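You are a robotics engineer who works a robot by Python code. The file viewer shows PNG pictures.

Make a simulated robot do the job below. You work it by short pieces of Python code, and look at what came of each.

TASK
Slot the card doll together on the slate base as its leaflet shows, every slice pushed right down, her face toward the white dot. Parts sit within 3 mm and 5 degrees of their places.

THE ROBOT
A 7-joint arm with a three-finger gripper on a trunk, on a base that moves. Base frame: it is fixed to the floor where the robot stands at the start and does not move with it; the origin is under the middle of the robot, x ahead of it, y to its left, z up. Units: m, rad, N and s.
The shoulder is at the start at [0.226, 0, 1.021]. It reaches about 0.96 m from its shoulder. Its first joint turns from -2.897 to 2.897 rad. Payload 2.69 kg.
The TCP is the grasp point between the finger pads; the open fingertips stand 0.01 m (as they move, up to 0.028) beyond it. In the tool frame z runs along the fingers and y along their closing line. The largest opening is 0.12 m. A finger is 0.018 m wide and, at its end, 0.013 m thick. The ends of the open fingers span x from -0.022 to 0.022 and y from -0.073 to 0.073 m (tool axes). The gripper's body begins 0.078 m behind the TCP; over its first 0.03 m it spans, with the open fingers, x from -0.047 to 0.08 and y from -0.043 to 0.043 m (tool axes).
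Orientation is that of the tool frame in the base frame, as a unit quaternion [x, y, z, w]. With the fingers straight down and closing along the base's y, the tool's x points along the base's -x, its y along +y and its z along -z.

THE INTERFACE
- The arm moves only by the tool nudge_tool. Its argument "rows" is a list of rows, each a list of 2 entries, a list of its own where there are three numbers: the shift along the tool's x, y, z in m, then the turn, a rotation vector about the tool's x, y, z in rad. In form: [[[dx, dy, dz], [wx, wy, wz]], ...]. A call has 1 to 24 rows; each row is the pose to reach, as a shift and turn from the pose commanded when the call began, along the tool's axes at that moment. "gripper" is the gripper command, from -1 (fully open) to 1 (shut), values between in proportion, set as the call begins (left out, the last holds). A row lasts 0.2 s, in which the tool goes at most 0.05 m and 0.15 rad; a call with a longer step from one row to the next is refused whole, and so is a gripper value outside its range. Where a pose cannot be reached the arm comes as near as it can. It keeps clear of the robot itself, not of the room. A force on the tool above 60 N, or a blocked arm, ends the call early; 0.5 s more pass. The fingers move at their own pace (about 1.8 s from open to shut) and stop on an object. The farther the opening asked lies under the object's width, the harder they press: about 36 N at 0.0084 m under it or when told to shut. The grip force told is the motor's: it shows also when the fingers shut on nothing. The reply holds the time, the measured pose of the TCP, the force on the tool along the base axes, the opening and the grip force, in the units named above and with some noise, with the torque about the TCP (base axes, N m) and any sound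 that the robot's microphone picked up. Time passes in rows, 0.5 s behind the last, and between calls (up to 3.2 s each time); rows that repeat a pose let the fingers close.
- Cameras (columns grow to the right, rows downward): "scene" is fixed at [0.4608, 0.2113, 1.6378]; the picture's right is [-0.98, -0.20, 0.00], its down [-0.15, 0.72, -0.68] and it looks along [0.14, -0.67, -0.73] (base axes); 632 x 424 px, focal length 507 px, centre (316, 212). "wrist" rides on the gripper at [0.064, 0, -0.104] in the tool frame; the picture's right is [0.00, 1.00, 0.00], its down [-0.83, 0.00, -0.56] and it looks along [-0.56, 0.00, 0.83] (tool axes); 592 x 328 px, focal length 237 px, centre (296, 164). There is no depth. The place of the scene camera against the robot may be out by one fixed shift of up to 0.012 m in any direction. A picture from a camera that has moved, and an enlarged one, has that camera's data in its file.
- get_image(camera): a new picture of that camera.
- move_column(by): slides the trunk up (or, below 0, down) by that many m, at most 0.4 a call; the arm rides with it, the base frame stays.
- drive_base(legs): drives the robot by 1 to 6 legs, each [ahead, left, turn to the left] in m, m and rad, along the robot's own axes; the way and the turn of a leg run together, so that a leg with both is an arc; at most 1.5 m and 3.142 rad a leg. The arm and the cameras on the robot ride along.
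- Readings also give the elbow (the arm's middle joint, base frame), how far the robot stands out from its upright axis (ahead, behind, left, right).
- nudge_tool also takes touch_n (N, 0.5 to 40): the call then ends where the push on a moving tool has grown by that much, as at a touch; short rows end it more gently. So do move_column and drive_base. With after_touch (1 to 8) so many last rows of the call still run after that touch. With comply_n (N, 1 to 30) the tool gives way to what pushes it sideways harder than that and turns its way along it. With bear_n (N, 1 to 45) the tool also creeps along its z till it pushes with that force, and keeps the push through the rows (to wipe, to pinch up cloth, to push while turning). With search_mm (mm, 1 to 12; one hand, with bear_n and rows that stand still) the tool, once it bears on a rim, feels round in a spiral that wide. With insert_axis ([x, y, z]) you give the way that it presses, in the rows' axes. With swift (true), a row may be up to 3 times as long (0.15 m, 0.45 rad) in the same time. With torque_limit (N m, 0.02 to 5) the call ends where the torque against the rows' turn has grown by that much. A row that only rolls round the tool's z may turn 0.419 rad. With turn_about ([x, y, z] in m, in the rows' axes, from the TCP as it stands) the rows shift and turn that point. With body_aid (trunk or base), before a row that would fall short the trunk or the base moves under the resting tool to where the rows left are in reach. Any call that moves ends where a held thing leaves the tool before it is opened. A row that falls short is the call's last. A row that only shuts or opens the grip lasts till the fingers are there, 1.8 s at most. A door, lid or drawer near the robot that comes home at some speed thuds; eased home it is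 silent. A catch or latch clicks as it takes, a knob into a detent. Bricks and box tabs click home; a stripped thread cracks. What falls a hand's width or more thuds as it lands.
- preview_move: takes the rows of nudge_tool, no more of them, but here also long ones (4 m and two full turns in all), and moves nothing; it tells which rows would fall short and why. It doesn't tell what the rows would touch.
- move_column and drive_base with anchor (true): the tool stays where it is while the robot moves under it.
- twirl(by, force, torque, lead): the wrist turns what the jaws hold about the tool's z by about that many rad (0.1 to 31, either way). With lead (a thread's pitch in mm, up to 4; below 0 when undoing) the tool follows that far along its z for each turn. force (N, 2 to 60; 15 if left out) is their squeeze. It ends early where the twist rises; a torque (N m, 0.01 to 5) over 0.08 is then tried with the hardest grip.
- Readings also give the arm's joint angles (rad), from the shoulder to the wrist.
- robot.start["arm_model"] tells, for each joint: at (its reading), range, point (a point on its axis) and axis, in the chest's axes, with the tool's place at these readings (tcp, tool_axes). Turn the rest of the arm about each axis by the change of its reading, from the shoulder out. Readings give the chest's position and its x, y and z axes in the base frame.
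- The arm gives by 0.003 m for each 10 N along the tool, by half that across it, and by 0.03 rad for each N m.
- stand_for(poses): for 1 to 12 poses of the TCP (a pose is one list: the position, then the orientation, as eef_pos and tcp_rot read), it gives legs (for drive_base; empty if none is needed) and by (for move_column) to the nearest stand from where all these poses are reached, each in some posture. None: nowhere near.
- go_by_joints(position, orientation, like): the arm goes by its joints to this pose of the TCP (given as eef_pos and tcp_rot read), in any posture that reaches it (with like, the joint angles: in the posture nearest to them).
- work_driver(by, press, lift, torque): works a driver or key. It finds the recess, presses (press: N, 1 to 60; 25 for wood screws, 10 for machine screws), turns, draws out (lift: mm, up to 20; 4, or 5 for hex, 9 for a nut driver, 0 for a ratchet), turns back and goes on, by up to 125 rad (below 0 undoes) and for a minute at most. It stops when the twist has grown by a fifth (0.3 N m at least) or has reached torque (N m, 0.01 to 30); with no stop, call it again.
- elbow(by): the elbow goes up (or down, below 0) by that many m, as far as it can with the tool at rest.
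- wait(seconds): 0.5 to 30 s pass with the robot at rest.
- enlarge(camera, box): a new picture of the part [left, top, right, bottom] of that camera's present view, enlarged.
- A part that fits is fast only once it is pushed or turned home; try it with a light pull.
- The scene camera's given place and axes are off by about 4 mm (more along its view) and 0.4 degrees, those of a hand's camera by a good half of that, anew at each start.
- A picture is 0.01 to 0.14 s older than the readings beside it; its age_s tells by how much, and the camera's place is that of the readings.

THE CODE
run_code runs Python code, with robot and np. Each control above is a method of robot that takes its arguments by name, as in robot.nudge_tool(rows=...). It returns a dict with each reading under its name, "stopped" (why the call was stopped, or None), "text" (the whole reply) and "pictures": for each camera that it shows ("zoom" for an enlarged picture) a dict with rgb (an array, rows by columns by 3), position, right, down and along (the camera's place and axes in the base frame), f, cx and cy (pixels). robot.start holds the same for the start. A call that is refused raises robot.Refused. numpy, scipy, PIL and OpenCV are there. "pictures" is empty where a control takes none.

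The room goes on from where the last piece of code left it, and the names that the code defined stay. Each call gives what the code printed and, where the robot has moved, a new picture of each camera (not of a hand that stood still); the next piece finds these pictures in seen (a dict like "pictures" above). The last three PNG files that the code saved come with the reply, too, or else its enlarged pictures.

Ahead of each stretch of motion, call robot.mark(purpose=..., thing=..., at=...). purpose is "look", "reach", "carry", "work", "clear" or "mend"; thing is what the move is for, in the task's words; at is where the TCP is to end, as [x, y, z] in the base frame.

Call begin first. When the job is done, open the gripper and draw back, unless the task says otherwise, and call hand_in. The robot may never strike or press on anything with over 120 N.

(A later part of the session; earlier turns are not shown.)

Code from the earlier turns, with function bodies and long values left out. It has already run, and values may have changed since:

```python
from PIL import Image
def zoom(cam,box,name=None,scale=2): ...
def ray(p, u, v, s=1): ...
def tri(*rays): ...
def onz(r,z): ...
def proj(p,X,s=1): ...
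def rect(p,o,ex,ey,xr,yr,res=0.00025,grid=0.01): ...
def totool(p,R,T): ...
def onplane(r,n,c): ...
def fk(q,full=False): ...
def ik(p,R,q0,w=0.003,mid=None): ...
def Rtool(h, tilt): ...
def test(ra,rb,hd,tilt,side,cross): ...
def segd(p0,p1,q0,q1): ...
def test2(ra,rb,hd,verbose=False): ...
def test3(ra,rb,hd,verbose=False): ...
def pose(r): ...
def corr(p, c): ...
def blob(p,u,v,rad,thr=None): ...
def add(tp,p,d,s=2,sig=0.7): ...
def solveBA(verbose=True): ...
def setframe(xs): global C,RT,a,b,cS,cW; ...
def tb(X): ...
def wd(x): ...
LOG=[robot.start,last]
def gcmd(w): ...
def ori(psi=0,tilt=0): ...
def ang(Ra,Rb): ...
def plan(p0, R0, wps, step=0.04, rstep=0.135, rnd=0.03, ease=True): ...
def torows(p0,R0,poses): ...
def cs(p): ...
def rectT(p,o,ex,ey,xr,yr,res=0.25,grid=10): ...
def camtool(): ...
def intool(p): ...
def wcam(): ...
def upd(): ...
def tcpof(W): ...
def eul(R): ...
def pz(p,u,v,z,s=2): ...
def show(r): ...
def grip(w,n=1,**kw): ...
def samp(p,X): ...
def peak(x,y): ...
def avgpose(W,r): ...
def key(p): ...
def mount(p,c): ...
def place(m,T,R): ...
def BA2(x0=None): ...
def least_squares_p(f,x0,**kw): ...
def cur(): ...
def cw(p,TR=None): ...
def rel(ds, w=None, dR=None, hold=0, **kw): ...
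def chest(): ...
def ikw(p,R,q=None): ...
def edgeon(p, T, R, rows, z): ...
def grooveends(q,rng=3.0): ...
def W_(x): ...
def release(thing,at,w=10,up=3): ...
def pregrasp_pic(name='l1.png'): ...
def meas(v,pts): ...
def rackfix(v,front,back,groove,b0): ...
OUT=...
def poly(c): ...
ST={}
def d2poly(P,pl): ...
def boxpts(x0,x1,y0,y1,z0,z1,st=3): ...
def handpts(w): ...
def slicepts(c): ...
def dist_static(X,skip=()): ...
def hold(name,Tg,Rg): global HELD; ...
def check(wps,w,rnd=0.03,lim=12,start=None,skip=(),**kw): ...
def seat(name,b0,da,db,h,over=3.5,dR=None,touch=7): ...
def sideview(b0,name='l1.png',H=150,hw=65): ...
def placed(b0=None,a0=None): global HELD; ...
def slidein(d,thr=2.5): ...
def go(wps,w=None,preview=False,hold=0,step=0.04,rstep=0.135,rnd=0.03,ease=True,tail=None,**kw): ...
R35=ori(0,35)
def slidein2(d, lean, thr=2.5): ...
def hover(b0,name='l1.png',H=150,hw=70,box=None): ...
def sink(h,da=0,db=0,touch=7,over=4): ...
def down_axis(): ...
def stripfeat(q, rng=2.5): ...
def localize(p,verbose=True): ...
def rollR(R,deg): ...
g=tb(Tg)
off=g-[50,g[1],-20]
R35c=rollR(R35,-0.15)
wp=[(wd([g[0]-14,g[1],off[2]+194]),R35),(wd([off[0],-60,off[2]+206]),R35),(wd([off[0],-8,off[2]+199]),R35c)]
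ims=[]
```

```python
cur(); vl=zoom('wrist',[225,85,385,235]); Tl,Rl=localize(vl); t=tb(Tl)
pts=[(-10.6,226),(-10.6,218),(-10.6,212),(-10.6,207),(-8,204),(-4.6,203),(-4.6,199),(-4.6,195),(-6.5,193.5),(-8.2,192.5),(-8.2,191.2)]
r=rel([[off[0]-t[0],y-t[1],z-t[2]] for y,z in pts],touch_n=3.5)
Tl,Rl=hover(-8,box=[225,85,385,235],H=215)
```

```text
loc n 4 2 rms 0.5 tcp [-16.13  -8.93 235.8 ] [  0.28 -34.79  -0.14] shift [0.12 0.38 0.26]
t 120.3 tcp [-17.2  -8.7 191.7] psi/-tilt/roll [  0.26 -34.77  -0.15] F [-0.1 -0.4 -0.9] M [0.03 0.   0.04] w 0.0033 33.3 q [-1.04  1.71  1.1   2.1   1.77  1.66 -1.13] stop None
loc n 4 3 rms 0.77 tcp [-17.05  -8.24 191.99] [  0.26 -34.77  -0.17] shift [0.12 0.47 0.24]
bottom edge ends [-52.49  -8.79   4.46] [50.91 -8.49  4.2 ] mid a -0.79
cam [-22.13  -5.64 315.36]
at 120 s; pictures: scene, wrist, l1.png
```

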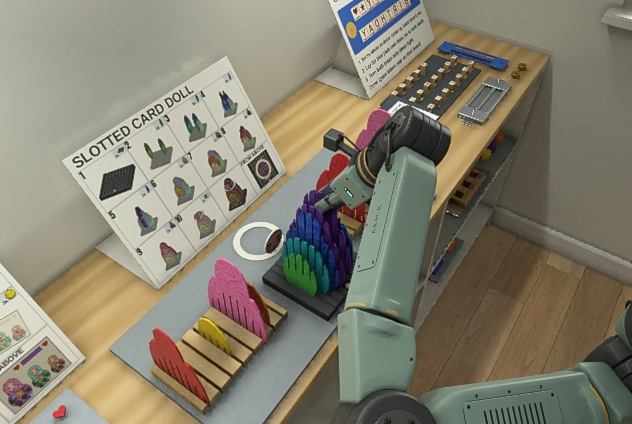

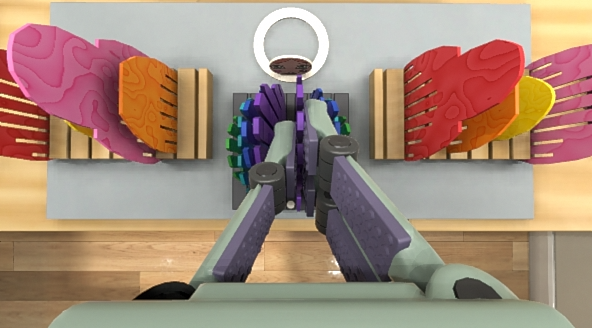

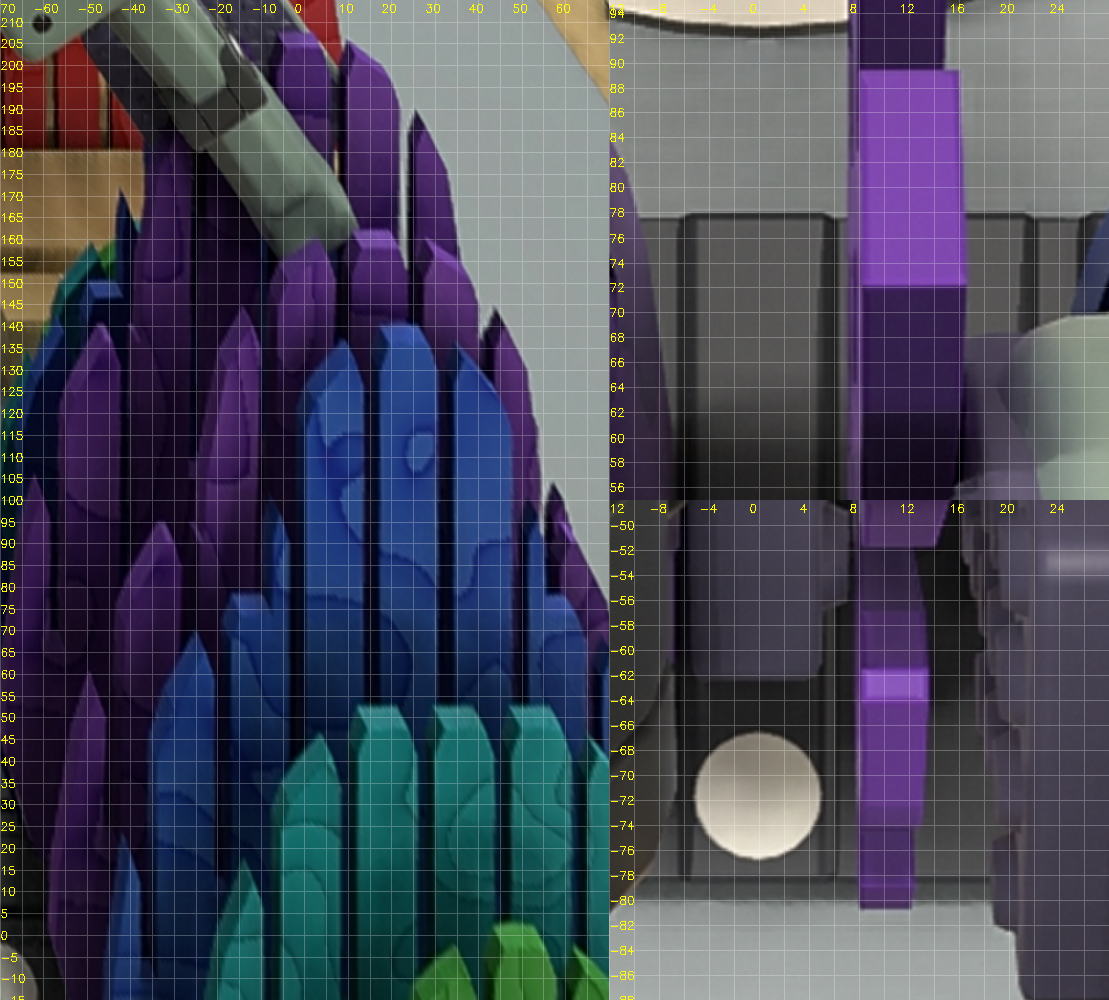

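```python
robot.mark(purpose='work',thing='second purple slice',at=W_([-16.9,-8,175.6]))
r=rel([[0.2,0.55,0]]*9,bear_n=2.5,insert_axis=down_axis())
Tl,Rl=hover(-8,box=[225,85,385,235],H=215)
```

```text
t 122.5 tcp [-17.3  -7.5 183.4] psi/-tilt/roll [  0.2  -34.93  -0.16] F [ 0.5 -0.8  2. ] M [-0.   -0.15  0.  ] w 0.0033 33.2 q [-1.05  1.7   1.11  2.11  1.78  1.65 -1.13] stop None
    ['mean force: [-0.01, -0.12, 0.35]']
loc n 4 3 rms 0.5 tcp [-17.26  -7.4  184.3 ] [  0.19 -34.94  -0.16] shift [0.05 0.07 0.94]
bottom edge ends [-52.14  -7.89  -3.33] [51.26 -7.72 -3.29] mid a -0.44
cam [-22.69  -4.8  307.66]
at 123 s; pictures: scene, wrist, l1.png
```

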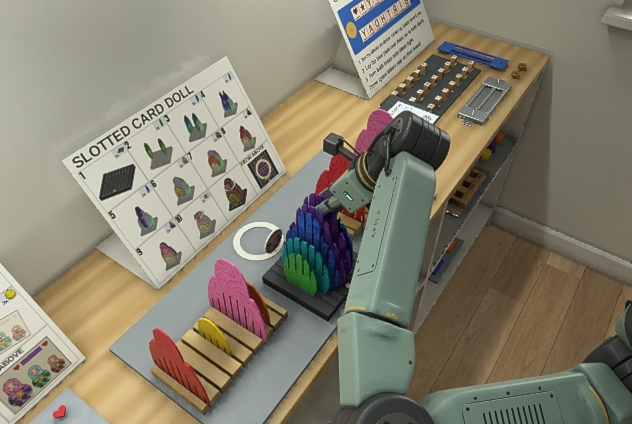

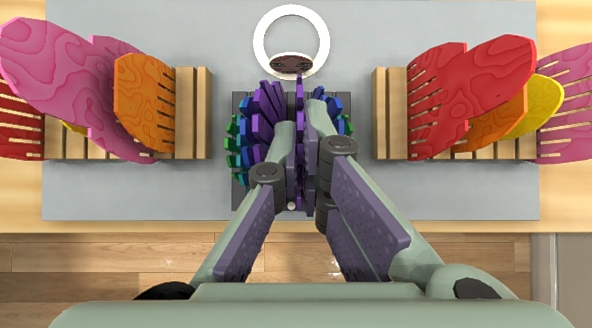

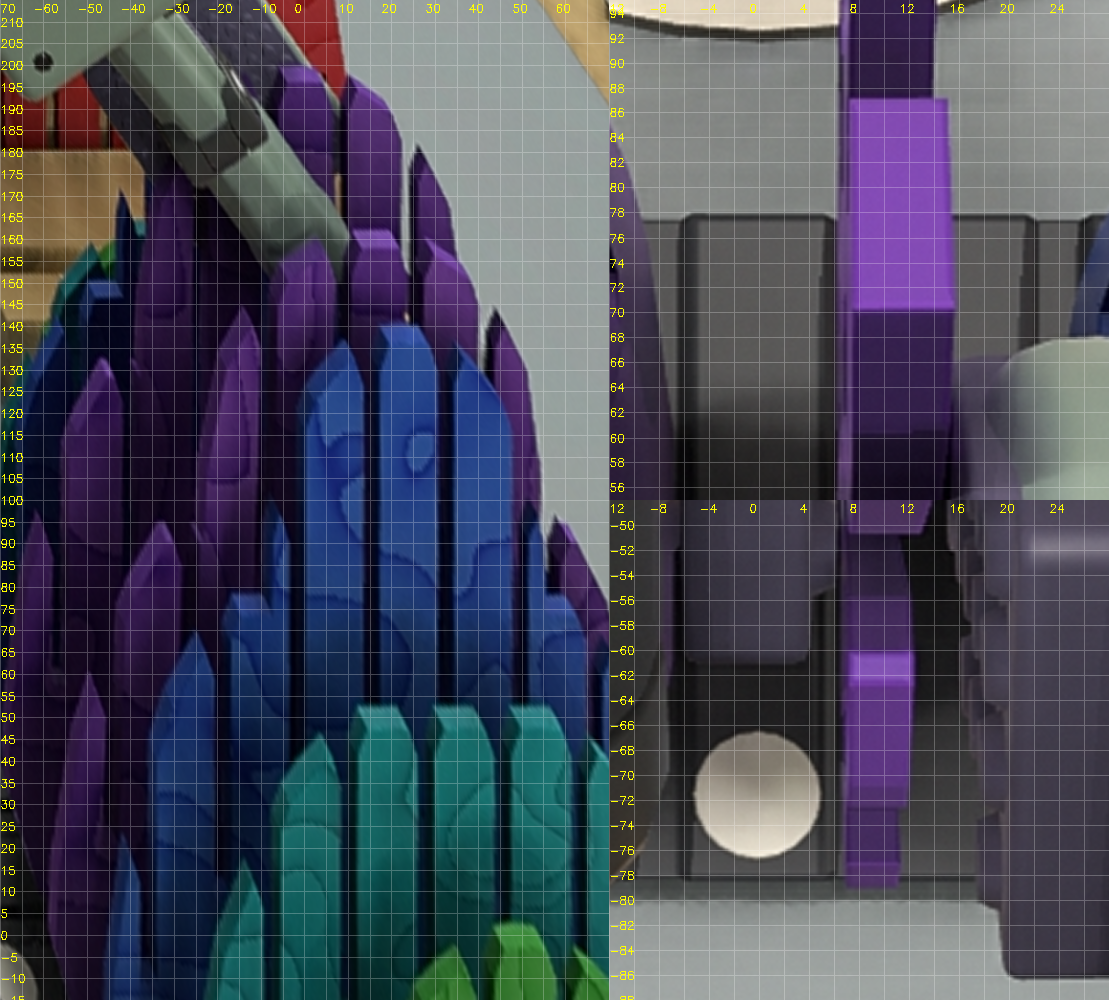

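```python
r=rel([[-0.7,-0.2,-z] for z in (1,3,5.5,8,10,11.7)],touch_n=8)
cur(); vl=zoom('wrist',[225,85,385,235]); Tl,Rl=localize(vl)
sideview(-8,H=205,hw=70)
```

```text
t 124.5 tcp [-18.1  -7.7 176.1] psi/-tilt/roll [  0.28 -34.97  -0.18] F [ 0.7 -0.4  1. ] M [ 0.01 -0.13 -0.02] w 0.0033 32.7 q [-1.06  1.69  1.13  2.13  1.8   1.64 -1.14] stop stopped in row 6: the force on the tool changed by as much as was asked; the commanded pose now lies on the row's line, as far along as the tool got
    ["stopped in row 6: the force on the tool changed by as much as was asked; the commanded pose now lies on the row's line, as far along as the tool got"]
loc n 1 1 rms 0.71 tcp [-17.45  -6.57 176.34] [  0.27 -34.98  -0.16] shift [0.69 1.14 0.24]
at 124 s; pictures: scene, wrist, l1.png
```

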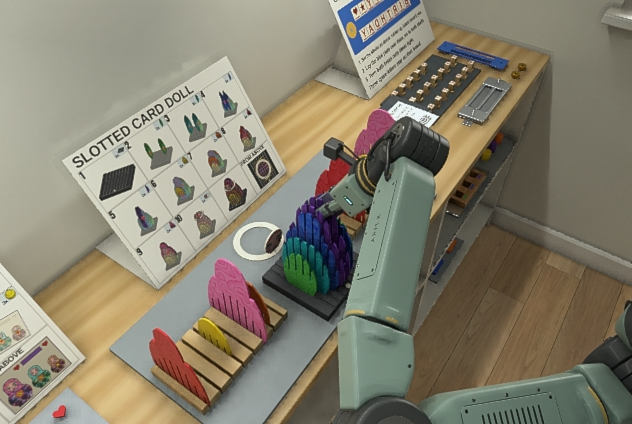

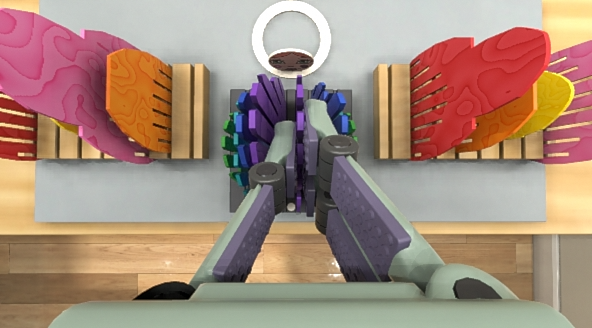

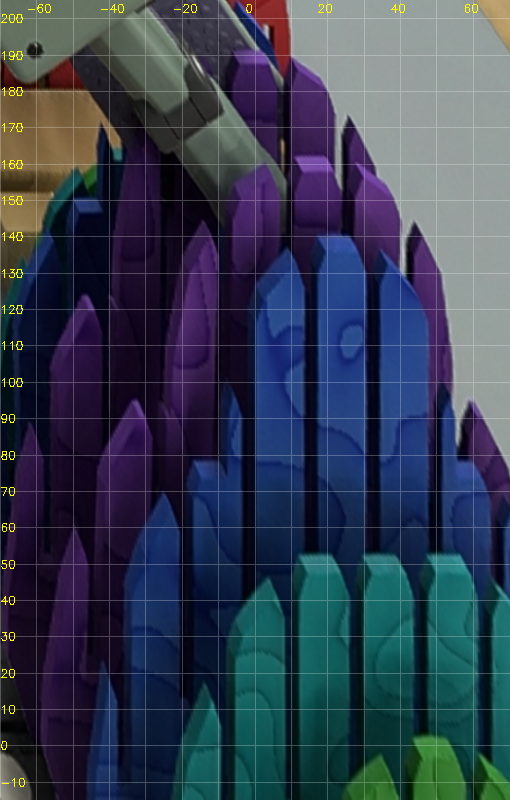

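```python
OUT['purple']=[(51.7,-12),(52,0),(61,0),(67,24),(67,50),(60,84),(54,99),(44,119),(38,119.5),(37,142),(33,158),(28,170),(22,180),(12,186),(6,187.6)]
OUT['pink']=[(61,0)]+OUT['purple'][3:]
placed(b0=-8)
def depth(c,a0,tilt,tipc,w=3,margin=2.0):
    # tipc: fingertip centre (u toward hand = +b, z) in the slice's frame; returns the least height over the seat
    R=RT.T@ori(-90,tilt); tcp=np.array([a0,tipc[0],tipc[1]])-23.5*R[:,2]; H=handpts(w)@R.T+tcp
    for h in np.arange(80,-1,-1.0):
        d=dist_static(H+[0,0,h])
        if d and min(d.values())<margin: return h+1,min(d,key=d.get),tcp.round(1)
    return 0,None,tcp
for c_,a0,tilt,tc in [('yellow',-56,0,(0,85)),('yellow',56,0,(0,85)),('yellow',56,12,(0,84)),('yellow',-56,12,(0,84)),('orange',-40,0,(0,105)),('orange',40,0,(0,105)),('orange',40,20,(5,103)),('red',-24,35,(6,158)),('red',24,35,(6,158)),('pink',8,35,(9,165)),('pink',-8,35,(9,165))]:
    print(c_,a0,tilt,depth(c_,a0,tilt,tc),depth(c_,a0,tilt,tc,w=8,margin=1)[:2])
q=np.array(LOG[-1]['joint angles'])
for nm,p,ps,tl in [('y1',[50,-265,88],0,0),('y1up',[40,-265,200],0,0),('y2',[50,237,88],0,0),('y2up',[40,237,200],0,0),('yfront',[-56,0,240],-90,0),('yback',[56,0,240],-90,0),('yback12',[56,0,240],-90,12),('oback',[40,0,300],-90,0),('oback20',[40,0,300],-90,20),('redhi',[24,20,375],-90,35),('pinkhi',[8,22,380],-90,35),('pinkhi45',[8,30,370],-90,45)]:
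    q0=q.copy(); 
    if ps: q0=np.array([-0.9,1.8,1.1,1.4,0.8,1.7,0.9])
    qq,e,m=ikw(wd(p),ori(ps,tl),q0); print(nm,qq.round(2),round(e,4),round(m,2))
```

```text
yellow -56 0 (np.float64(37.0), 'purple2', array([-56. ,   0. , 108.5])) (np.float64(42.0), 'purple2')
yellow 56 0 (np.float64(37.0), 'purple2', array([ 56. ,   0. , 108.5])) (np.float64(42.0), 'purple2')
yellow 56 12 (np.float64(40.0), 'purple2', array([ 56. ,   4.9, 107. ])) (np.float64(45.0), 'purple2')
yellow -56 12 (np.float64(40.0), 'purple2', array([-56. ,   4.9, 107. ])) (np.float64(45.0), 'purple2')
orange -40 0 (np.float64(74.0), 'purple2', array([-40. ,   0. , 128.5])) (np.float64(77.0), 'purple2')
orange 40 0 (np.float64(74.0), 'purple2', array([ 40. ,   0. , 128.5])) (np.float64(77.0), 'purple2')
orange 40 20 (np.float64(77.0), 'purple2', array([ 40. ,  13. , 125.1])) (np.float64(80.0), 'purple2')
red -24 35 (np.float64(34.0), 'purple2', array([-24. ,  19.5, 177.3])) (np.float64(34.0), 'purple2')
red 24 35 (np.float64(34.0), 'purple2', array([ 24. ,  19.5, 177.3])) (np.float64(34.0), 'purple2')
pink 8 35 (np.float64(28.0), 'blue2', array([  8. ,  22.5, 184.3])) (np.float64(25.0), 'blue2')
pink -8 35 (np.float64(25.0), 'purple2', array([ -8. ,  22.5, 184.3])) (np.float64(25.0), 'purple2')
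y1 [-0.16  1.82  1.6   1.06  1.34  1.67 -1.01] 0.0001 0.34
y1up [-0.09  1.97  1.55  0.9   1.26  1.83 -0.94] 0.0001 0.18
y2 [-1.09  1.82  1.55  1.27  1.34  1.67 -0.29] 0.0001 0.34
y2up [-1.06  1.96  1.47  1.13  1.25  1.82 -0.23] 0.0001 0.18
yfront [-0.95  2.    1.21  1.63  1.1   1.87  0.65] 0.0001 0.14
yback [-0.68  2.02  1.42  1.14  1.21  1.88  0.92] 0.0001 0.13
yback12 [-0.75  1.95  1.32  1.16  1.13  1.81  0.92] 0.0001 0.2
oback [-0.65  2.1   1.38  1.05  1.17  1.97  0.95] 0.0002 0.03
oback20 [-0.78  1.98  1.22  1.09  1.02  1.85  0.92] 0.0002 0.15
redhi [-0.82  1.99  1.09  0.94  0.86  1.89  0.94] 0.0002 0.12
pinkhi [-0.87  1.99  1.06  1.01  0.84  1.89  0.9 ] 0.0002 0.12
pinkhi45 [-0.94  1.89  1.02  1.09  0.76  1.79  0.9 ] 0.0001 0.22
at 124 s; pictures: none, as the robot has not moved
```

```python
robot.mark(purpose='clear',thing='second purple slice',at=W_([-38,-7,207]))
r=rel([[0,0.3,0.5]],w=7.5)
r=rel([[-5,0,8],[-14,0,21],[-22,0,33]])
R0_=ori(0,0)
robot.mark(purpose='reach',thing='yellow slice',at=W_([50,237,88.5]))
wp=[(wd([-35,20,232]),ori(0,30)),(wd([30,237,232]),ori(0,8)),(wd([50,237,160]),R0_),(wd([50,237,112]),R0_)]
rn=[0.02,0.025,0.02]
check(wp+[(wd([50,237,88.5]),R0_)],13,rnd=rn+[0.001],lim=15)
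go(wp,rnd=rn,preview=True)
cur(); vz=zoom('wrist',[230,55,370,150],'l1.png',2)
```

```text
t 125.0 tcp [-18.1  -7.7 176. ] psi/-tilt/roll [  0.25 -34.94  -0.23] F [-0.2 -0.6 -0.6] M [0.03 0.03 0.01] w 0.0081 0.0 q [-1.06  1.69  1.13  2.13  1.8   1.64 -1.14] stop None
t 126.0 tcp [-40.7  -6.9 210.1] psi/-tilt/roll [  0.3  -35.07  -0.15] F [ 0.4 -0.2  0.5] M [ 0.    0.   -0.01] w 0.0081 0.0 q [-1.07  1.74  1.04  2.14  1.71  1.69 -1.15] stop None
  near ('hand', 'purple2') (13.1, [-40.0, -2.0, 214.0])
  near ('hand', 'purple1') (13.1, [-40.0, -2.0, 214.0])
  near ('hand', 'yellow2') (5.0, [50.0, 237.0, 100.0])
  near ('hand', 'pink2') (11.5, [50.0, 237.0, 89.0])
11 every row is in reach
at 126 s; pictures: scene, wrist, l1.png
```

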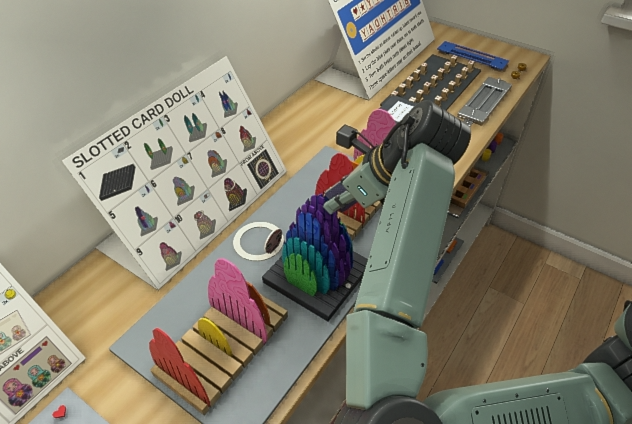

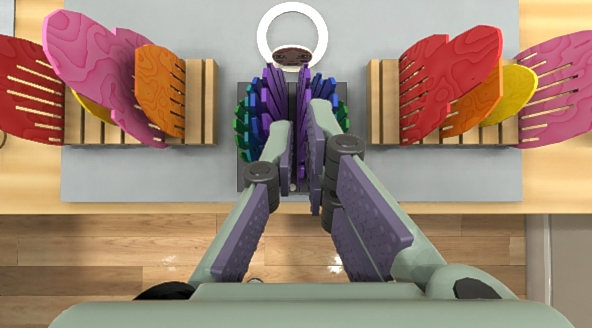

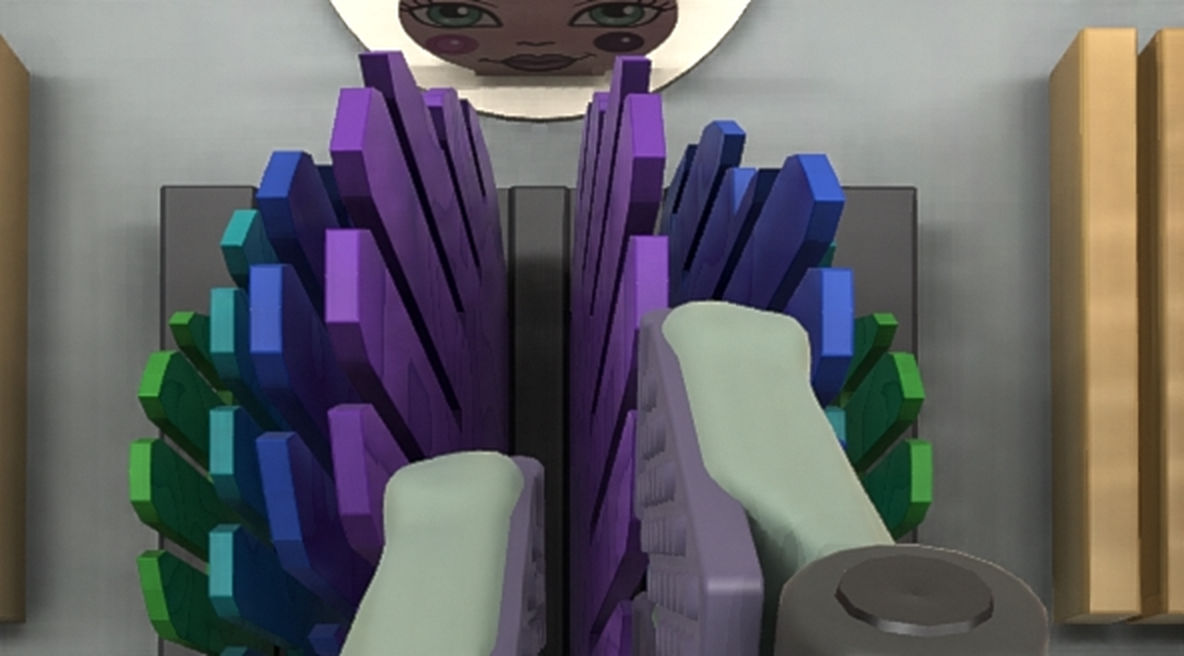

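```python
Tl,Rl=localize(zoom('wrist',[225,60,385,215])); q=cw(vz,(Tl,Rl))
for nm,v in dict(p2=(342,275,187.6),p1=(653,270,187.6),b2=(266,310,178.3),b1=(837,312,178.3),t2=(222,445,119.5),g2=(140,475,99.5),g1=(921,475,99.5)).items(): print(nm,pz(q,*v).round(1))
sideview(8,'l2.png',H=215,hw=75)
```

```text
loc n 4 3 rms 10.7 tcp [-42.37  -7.23 216.33] [  0.29 -35.07  -0.15] shift [-1.7  -0.37  6.26]
p2 [ -0.4  15.7 187.6]
p1 [  0.2 -13.4 187.6]
b2 [ -1.   24.5 178.3]
b1 [ -1.  -32.2 178.3]
t2 [ -2.1  40.9 119.5]
g2 [-2.4 57.1 99.5]
g1 [ -2.1 -58.   99.5]
at 126 s; pictures: l2.png
```

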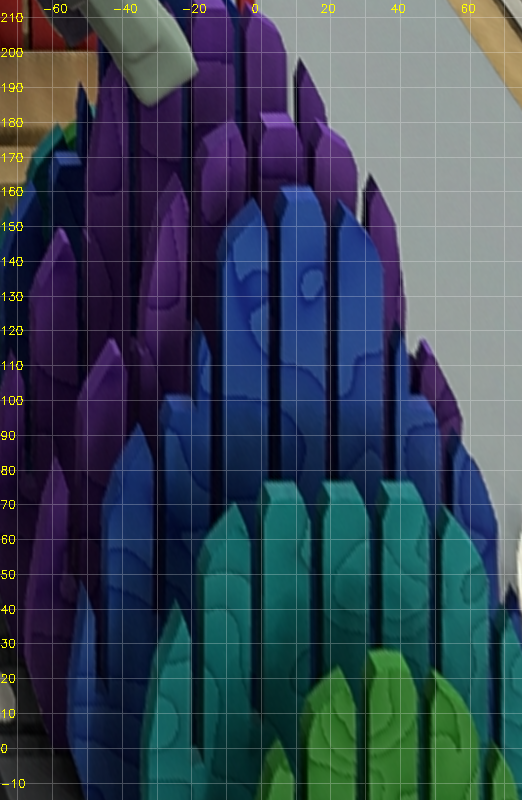

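```python
r=go(wp,rnd=rn,w=12)
cur(); vp=zoom('wrist',[250,0,350,190],'l1.png',2)
s=zoom('scene',[180,290,260,385],'l2.png',2)
```

```text
t 128.7 tcp [ 49.3 235.5 111.4] psi/-tilt/roll [-0.01  0.28  0.01] F [ 0.2  0.6 -0.2] M [0.02 0.01 0.  ] w 0.0119 0.1 q [-1.07  1.79  1.46  1.24  1.39  1.75 -0.28] stop None
at 129 s; pictures: scene, wrist, l1.png, l2.png
```

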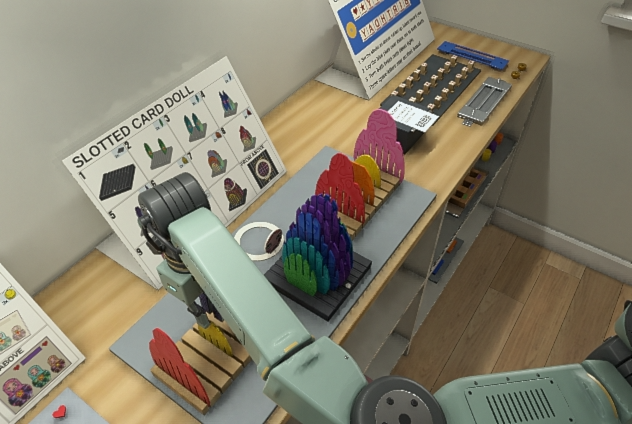

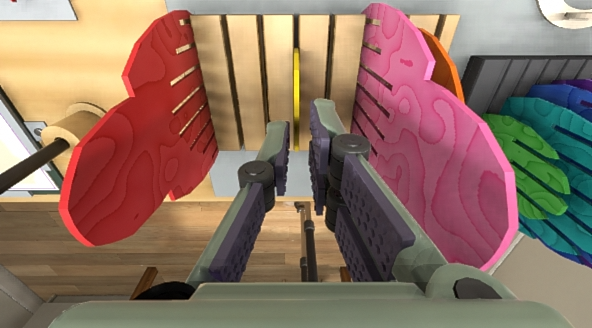

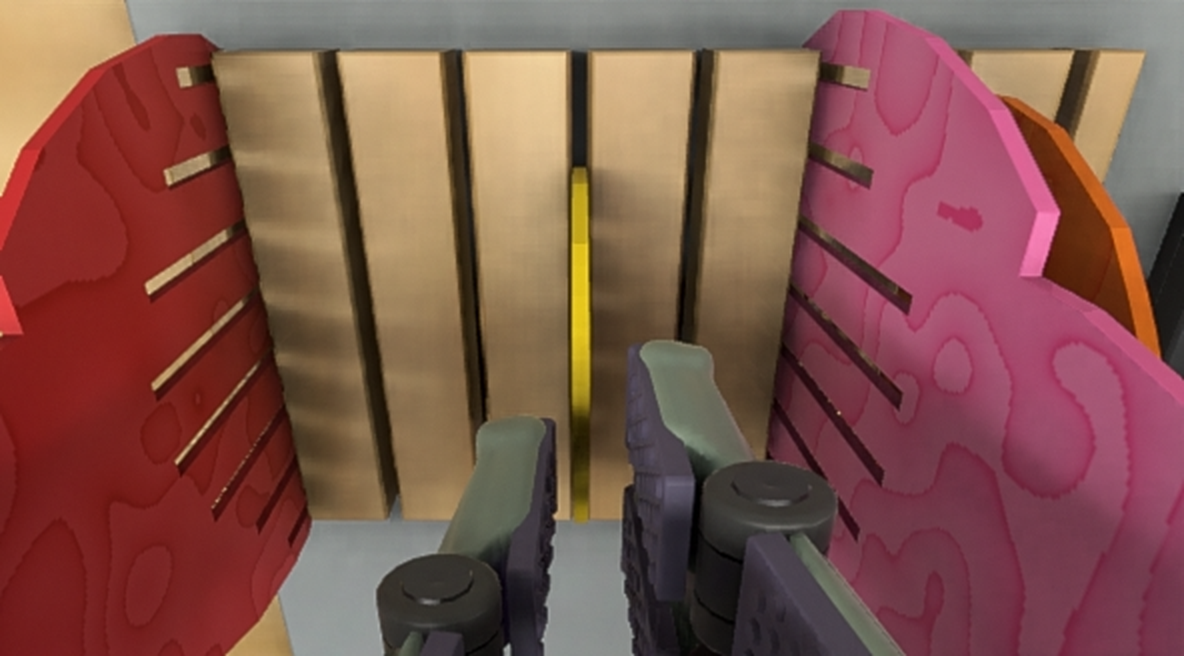

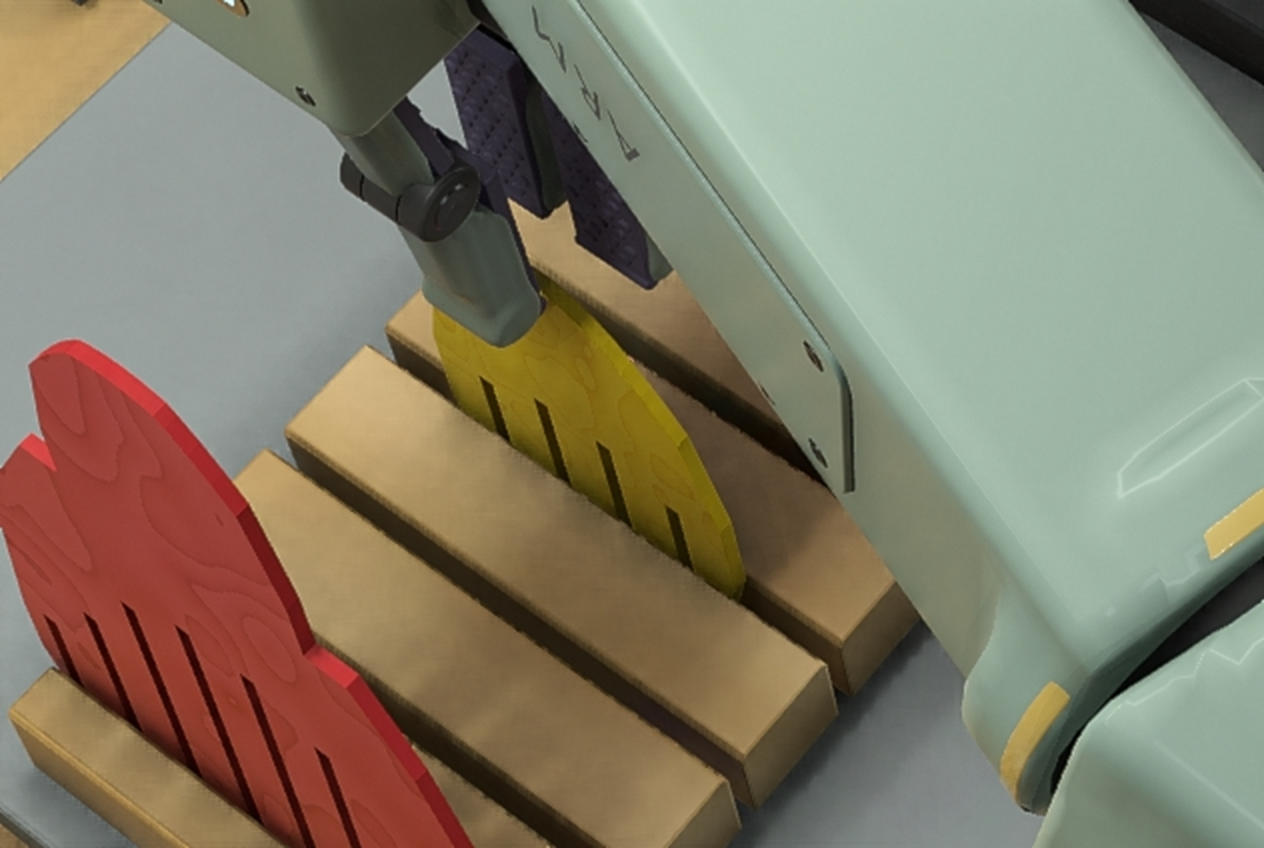

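```python
Tp,Rp=rackfix(vp,(450,518.5),(520,52),(580,100),237); t=tb(Tp)
q=cw(vp,(Tp,Rp)); print(tb(q['position']))
print(pz(q,581,430,79),pz(q,580,244,52),pz(q,580,169,27))
Image.fromarray(rectT(cs(s),[50,238.5,0],[1,0,0],[0,0,1],(-50,50),(-10,100),0.15,5)).save('l2.png')
```

```text
rackfix [ 1.42 -0.05 -0.75] [ 50.68 235.5  110.65]
[117.392  237.7955 214.5651]
[ 54.9588 237.0976  79.    ] [ 80.8243 237.1871  52.    ] [ 90.1143 237.0984  27.    ]
at 129 s; pictures: l2.png
```

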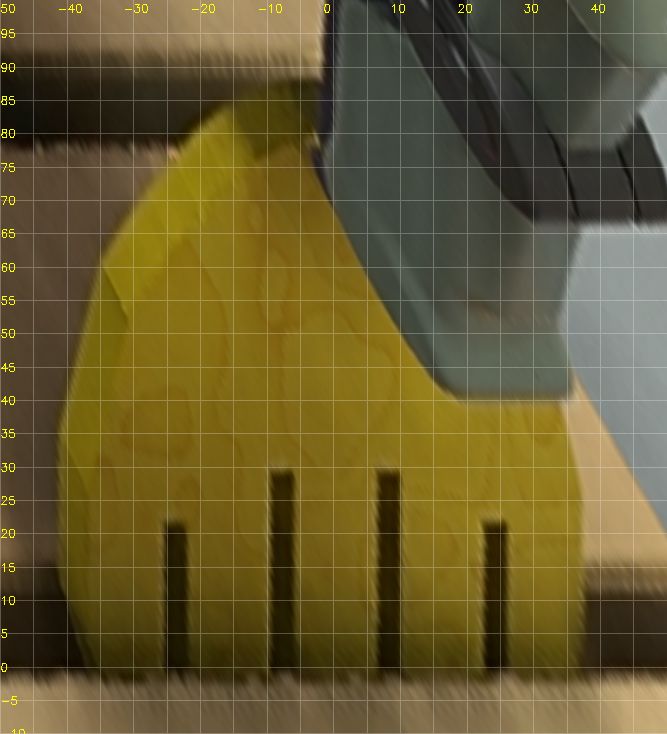

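```python
r=rel([[-0.5,1.4,-z] for z in (5,13,19.5,22.2)])
if abs(np.array(r['force'])).max()<2.5: r=grip(0)
cur(); vg=zoom('wrist',[250,0,350,190],'l1.png',2)
s=zoom('scene',[180,290,260,385])
Image.fromarray(rectT(cs(s),[50,238.5,0],[1,0,0],[0,0,1],(-50,50),(-10,100),0.15,5)).save('l2.png')
```

```text
t 129.8 tcp [ 50.3 237.3  88.3] psi/-tilt/roll [ 0.04  0.23 -0.08] F [-0.1  0.2  0.5] M [0.01 0.01 0.01] w 0.0119 0.0 q [-1.08  1.77  1.48  1.26  1.41  1.72 -0.29] stop None
t 130.8 tcp [ 50.3 237.3  88.3] psi/-tilt/roll [ 0.04  0.23 -0.08] F [-0.3 -0.   0.3] M [ 0.01  0.02 -0.02] w 0.0033 33.8 q [-1.09  1.77  1.48  1.26  1.41  1.72 -0.29] stop None
    ['mean force: [0.04, 0.05, -0.04]']
at 131 s; pictures: scene, wrist, l1.png, l2.png
```

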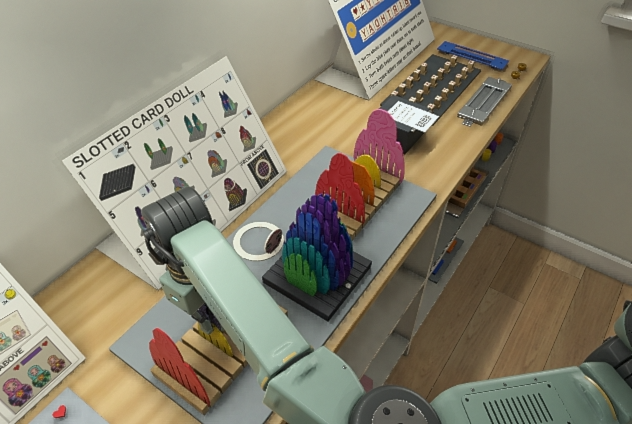

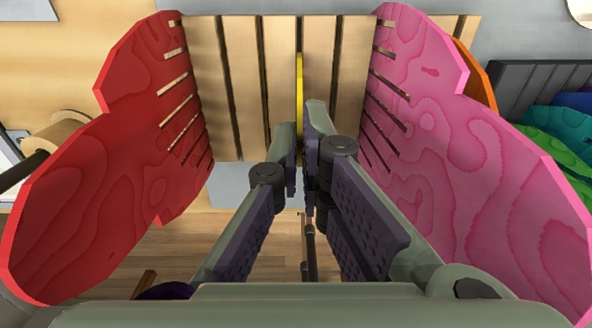

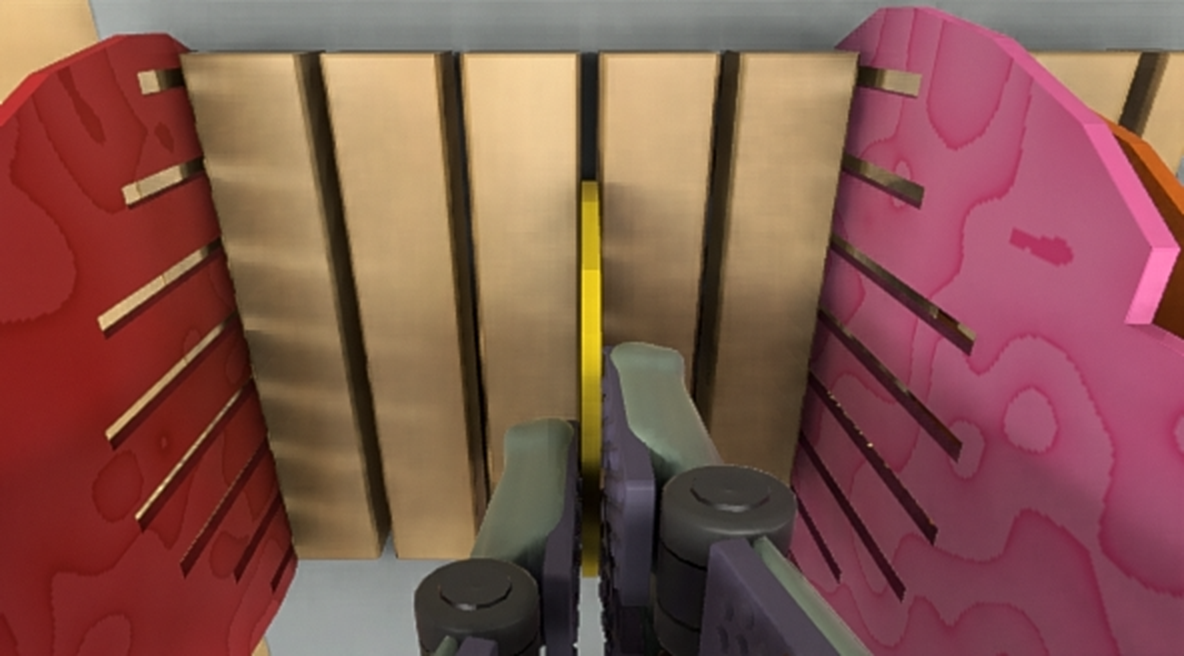

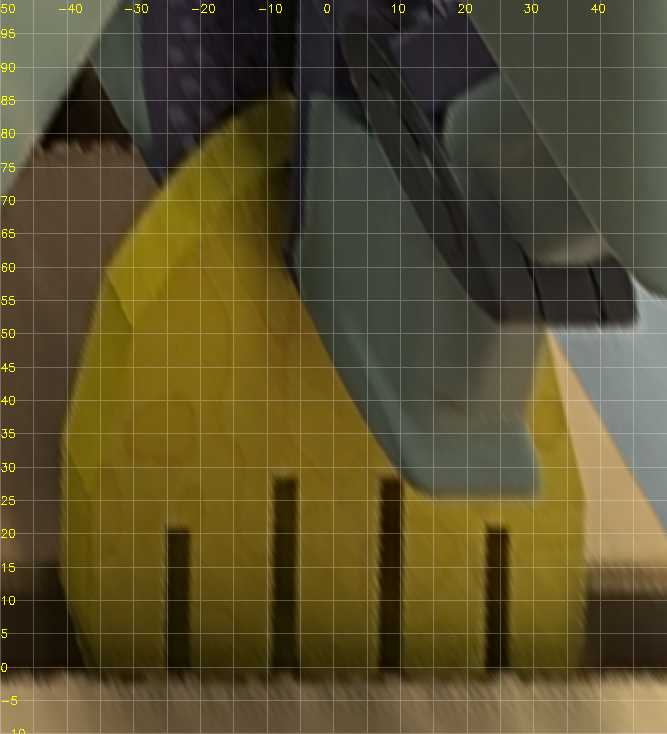

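```python
Tg,Rg=rackfix(vg,(340,557.5),(520,54.5),(590,100),237)
g=tb(Tg); off=g-[50.2,g[1],-20]; print(off,eul(Rg))
ST['yellow2'][1][0]=50.2
hold('yellow2',Tg,Rg)
RG=Rg.copy()
def turned(psi,Rg_=None):
    # the grasp orientation (squared to the table) turned about the vertical
    R=RG if Rg_ is None else Rg_
    tilt=-eul(R)[1]
    return ori(psi,tilt)
def crosstcp(a0,h,b0=0): return wd([a0,b0-off[0],off[2]+h])
wp=[(wd([g[0]-8,g[1],150]),turned(0)),(wd([-75,g[1]-15,240]),turned(-15)),(wd([-92,70,245]),turned(-70)),(crosstcp(-62,133),turned(-90)),(crosstcp(-56,104),turned(-90))]
rn=[0.025,0.04,0.04,0.012]
check(wp,3,rnd=rn)
go(wp,preview=True,rnd=rn,tail=(4,2.5,1.8))
```

```text
rackfix [-0.02  0.18  0.2 ] [ 50.23 237.51  88.52]
[  0.0286   0.     108.516 ] [ 0.0418  0.2273 -0.085 ]
  near ('held', 'purple2') (4.0, [-56.0, -0.0, 213.0])
  near ('held', 'purple1') (4.0, [-56.0, -0.0, 213.0])
  near ('held', 'blue1') (8.0, [-56.0, -0.0, 213.0])
  near ('held', 'blue2') (8.0, [-56.0, -0.0, 213.0])
20 every row is in reach
at 131 s; pictures: scene, wrist
```

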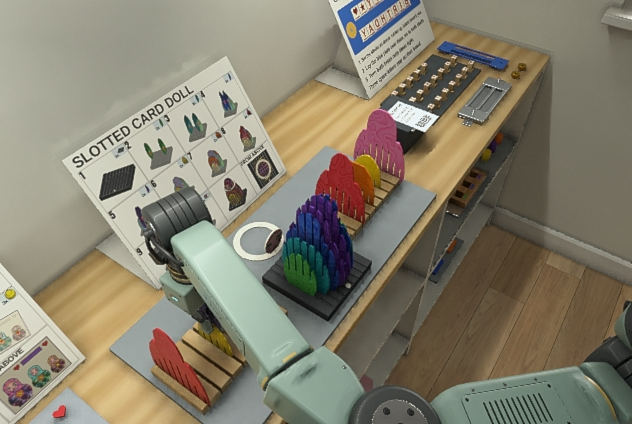

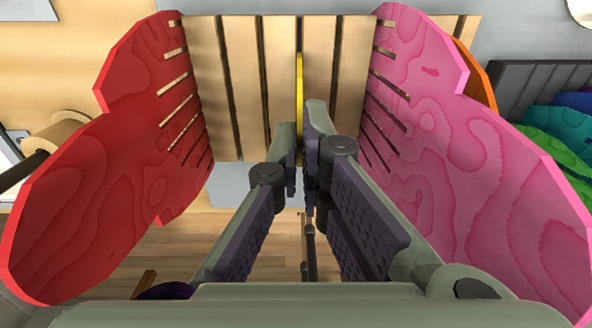

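```python
import inspect
print(rn)
for w in wp: print(w[0] if isinstance(w,(tuple,list)) else w, eul(w[1]) if isinstance(w,(tuple,list)) else '')
print(cur())
print(off)
```

```text
[0.025, 0.04, 0.04, 0.012]
[ 0.7228 -0.175   0.9816] [-0.      0.2273 -0.    ]
[ 0.6089 -0.1432  1.0716] [-15.       0.2273   0.    ]
[ 0.5339 -0.2771  1.0766] [-70.       0.2273   0.    ]
[ 0.5343 -0.3533  1.0731] [-90.       0.2273   0.    ]
[ 0.5398 -0.3556  1.0441] [-90.       0.2273   0.    ]
(array([ 0.7301, -0.1783,  0.9199]), array([[ 0.9214, -0.3885, -0.0042],
       [-0.3886, -0.9214,  0.0002],
       [-0.004 ,  0.0015, -1.    ]]))
[  0.0286   0.     108.516 ]
at 131 s; pictures: none, as the robot has not moved
```

```python
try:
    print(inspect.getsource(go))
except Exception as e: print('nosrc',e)
p=robot.get_image(camera='scene'); p2=robot.get_image(camera='wrist')
from PIL import Image
Image.fromarray(p['pictures']['scene']['rgb']).resize((1264,848),Image.LANCZOS).save('s.png')
Image.fromarray(p2['pictures']['wrist']['rgb']).resize((1184,656),Image.LANCZOS).save('w.png')
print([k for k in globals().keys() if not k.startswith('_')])
```

```text
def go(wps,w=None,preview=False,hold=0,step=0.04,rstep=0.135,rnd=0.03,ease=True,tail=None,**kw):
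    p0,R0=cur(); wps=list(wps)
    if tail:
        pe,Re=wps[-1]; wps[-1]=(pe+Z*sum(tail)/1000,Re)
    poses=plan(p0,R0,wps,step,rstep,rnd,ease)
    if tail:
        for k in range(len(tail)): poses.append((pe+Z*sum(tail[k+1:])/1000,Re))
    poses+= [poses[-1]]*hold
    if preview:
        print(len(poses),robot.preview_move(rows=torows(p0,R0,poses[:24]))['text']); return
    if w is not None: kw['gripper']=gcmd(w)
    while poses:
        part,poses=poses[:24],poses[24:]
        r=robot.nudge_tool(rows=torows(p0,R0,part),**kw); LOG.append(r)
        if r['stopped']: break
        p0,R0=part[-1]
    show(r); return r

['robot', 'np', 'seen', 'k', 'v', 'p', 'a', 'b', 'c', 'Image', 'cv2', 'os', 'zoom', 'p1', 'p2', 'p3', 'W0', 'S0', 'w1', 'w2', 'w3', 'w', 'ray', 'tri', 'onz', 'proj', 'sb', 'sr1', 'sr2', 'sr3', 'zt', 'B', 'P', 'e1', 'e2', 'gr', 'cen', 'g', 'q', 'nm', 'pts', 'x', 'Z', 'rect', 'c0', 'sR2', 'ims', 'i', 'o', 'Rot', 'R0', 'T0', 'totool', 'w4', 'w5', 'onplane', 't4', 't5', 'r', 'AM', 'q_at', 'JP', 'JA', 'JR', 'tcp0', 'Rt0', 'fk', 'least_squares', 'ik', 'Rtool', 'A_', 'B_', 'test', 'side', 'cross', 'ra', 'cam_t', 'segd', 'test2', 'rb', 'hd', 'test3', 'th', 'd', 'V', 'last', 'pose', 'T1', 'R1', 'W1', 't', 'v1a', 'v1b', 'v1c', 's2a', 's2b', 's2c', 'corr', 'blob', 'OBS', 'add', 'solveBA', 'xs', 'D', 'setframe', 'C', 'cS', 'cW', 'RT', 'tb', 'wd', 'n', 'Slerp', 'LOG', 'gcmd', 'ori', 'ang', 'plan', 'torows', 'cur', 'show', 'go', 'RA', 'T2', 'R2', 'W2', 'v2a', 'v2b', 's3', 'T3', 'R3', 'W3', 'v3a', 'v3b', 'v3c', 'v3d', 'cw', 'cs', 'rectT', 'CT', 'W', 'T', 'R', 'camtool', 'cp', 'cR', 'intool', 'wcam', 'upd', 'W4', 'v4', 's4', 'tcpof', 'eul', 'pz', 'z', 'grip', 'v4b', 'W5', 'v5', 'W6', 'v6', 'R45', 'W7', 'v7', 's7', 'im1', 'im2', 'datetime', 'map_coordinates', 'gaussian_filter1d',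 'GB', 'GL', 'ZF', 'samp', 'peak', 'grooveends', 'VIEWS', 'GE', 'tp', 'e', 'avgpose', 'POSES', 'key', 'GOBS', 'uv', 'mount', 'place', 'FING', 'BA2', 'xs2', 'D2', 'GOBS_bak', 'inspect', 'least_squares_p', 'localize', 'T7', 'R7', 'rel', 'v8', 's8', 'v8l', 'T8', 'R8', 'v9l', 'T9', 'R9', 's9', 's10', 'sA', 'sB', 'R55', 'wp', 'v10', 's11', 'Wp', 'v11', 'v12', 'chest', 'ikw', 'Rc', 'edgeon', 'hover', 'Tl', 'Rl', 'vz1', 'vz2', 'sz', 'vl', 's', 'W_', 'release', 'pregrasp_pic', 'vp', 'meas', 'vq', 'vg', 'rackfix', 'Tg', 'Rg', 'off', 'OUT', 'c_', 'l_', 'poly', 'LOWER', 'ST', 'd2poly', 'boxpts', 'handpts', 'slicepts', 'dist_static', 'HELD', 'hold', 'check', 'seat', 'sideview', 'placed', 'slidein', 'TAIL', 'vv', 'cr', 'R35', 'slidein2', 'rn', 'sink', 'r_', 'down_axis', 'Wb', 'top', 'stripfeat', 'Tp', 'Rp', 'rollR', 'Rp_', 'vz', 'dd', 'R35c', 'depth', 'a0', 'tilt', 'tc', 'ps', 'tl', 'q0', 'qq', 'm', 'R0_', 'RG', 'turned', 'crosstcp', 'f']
at 131 s; pictures: s.png, w.png
```

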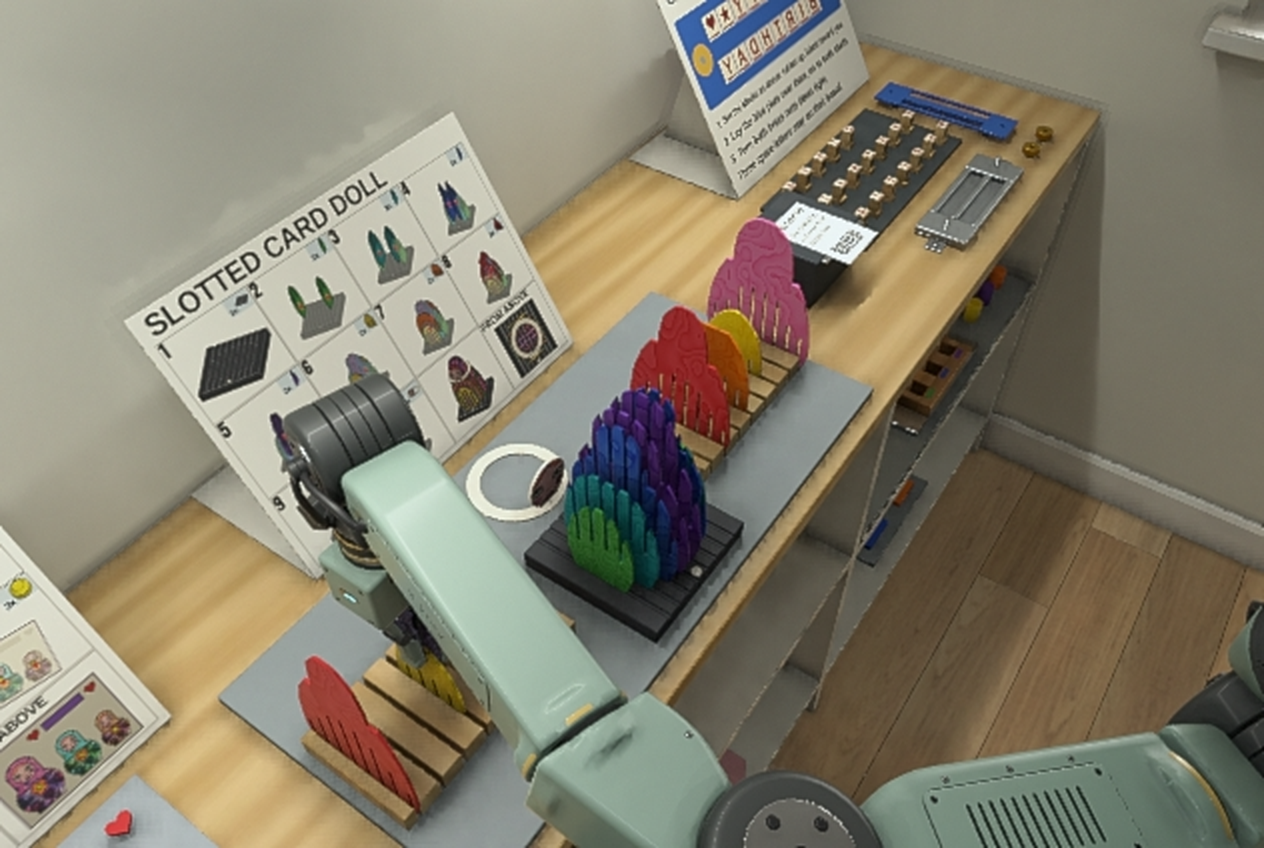

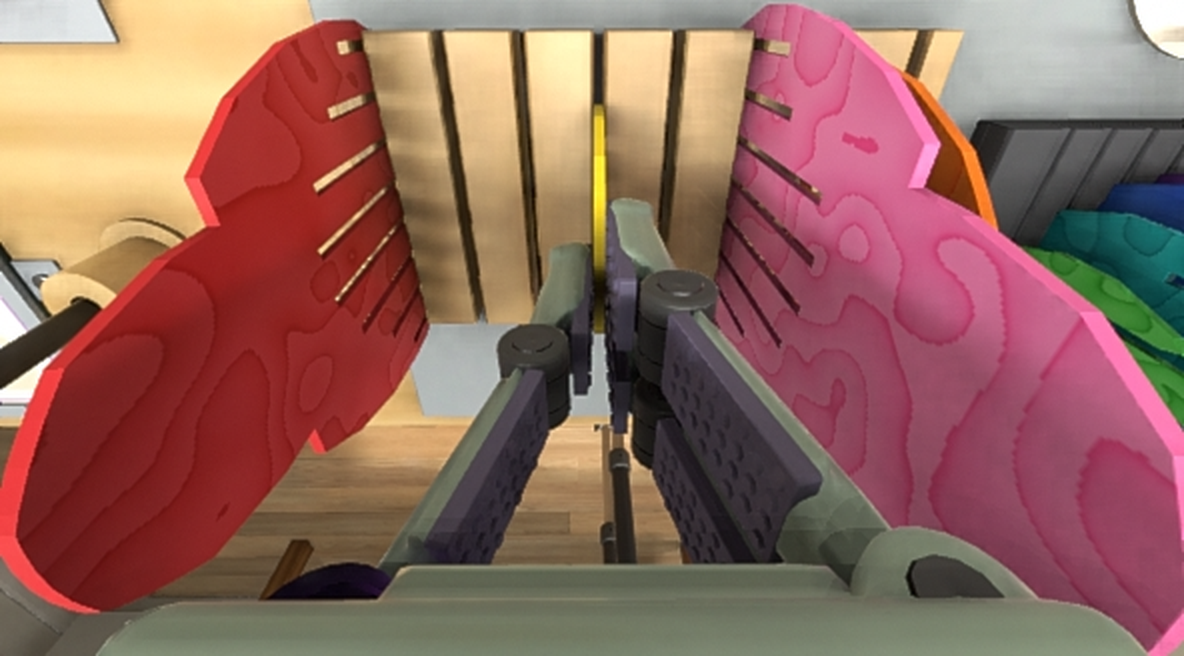

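```python
robot.mark(purpose='carry',thing='yellow slice',at=W_([-56,0,145]))
r=go(wp,rnd=rn,tail=(4,2.5,1.8))
```

```text
t 135.3 tcp [-56.1   0.3 212.3] psi/-tilt/roll [-89.99   0.04   0.14] F [-0.4  0.2 -0.1] M [-0.03  0.01  0.03] w 0.0033 33.3 q [-0.94  1.9   1.19  1.69  1.18  1.89  0.6 ] stop None
at 135 s; pictures: scene, wrist
```

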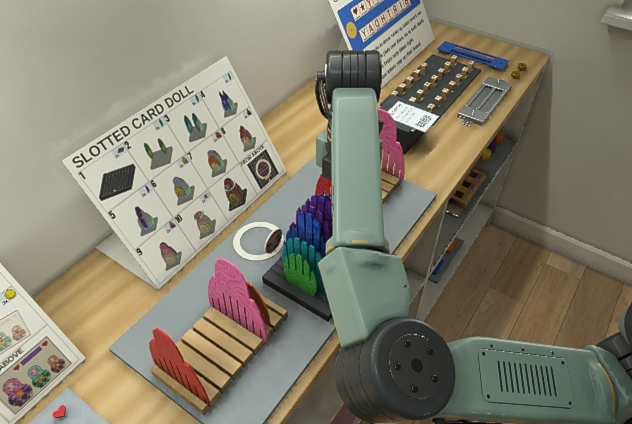

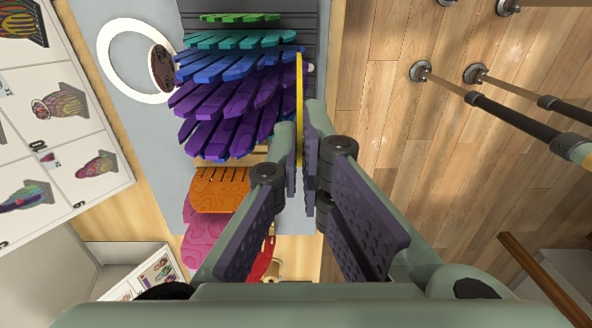

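```python
T,R=cur()
v=zoom('wrist',[230,0,370,140],'l1.png',2)
q=cw(v); print(tb(q['position']), v['rgb'].shape)
s=zoom('scene',[260,170,380,330],'l2.png',2)
```

```text
[-53.9804 -65.9766 316.5533] (328, 592, 3)
at 135 s; pictures: l1.png, l2.png
```

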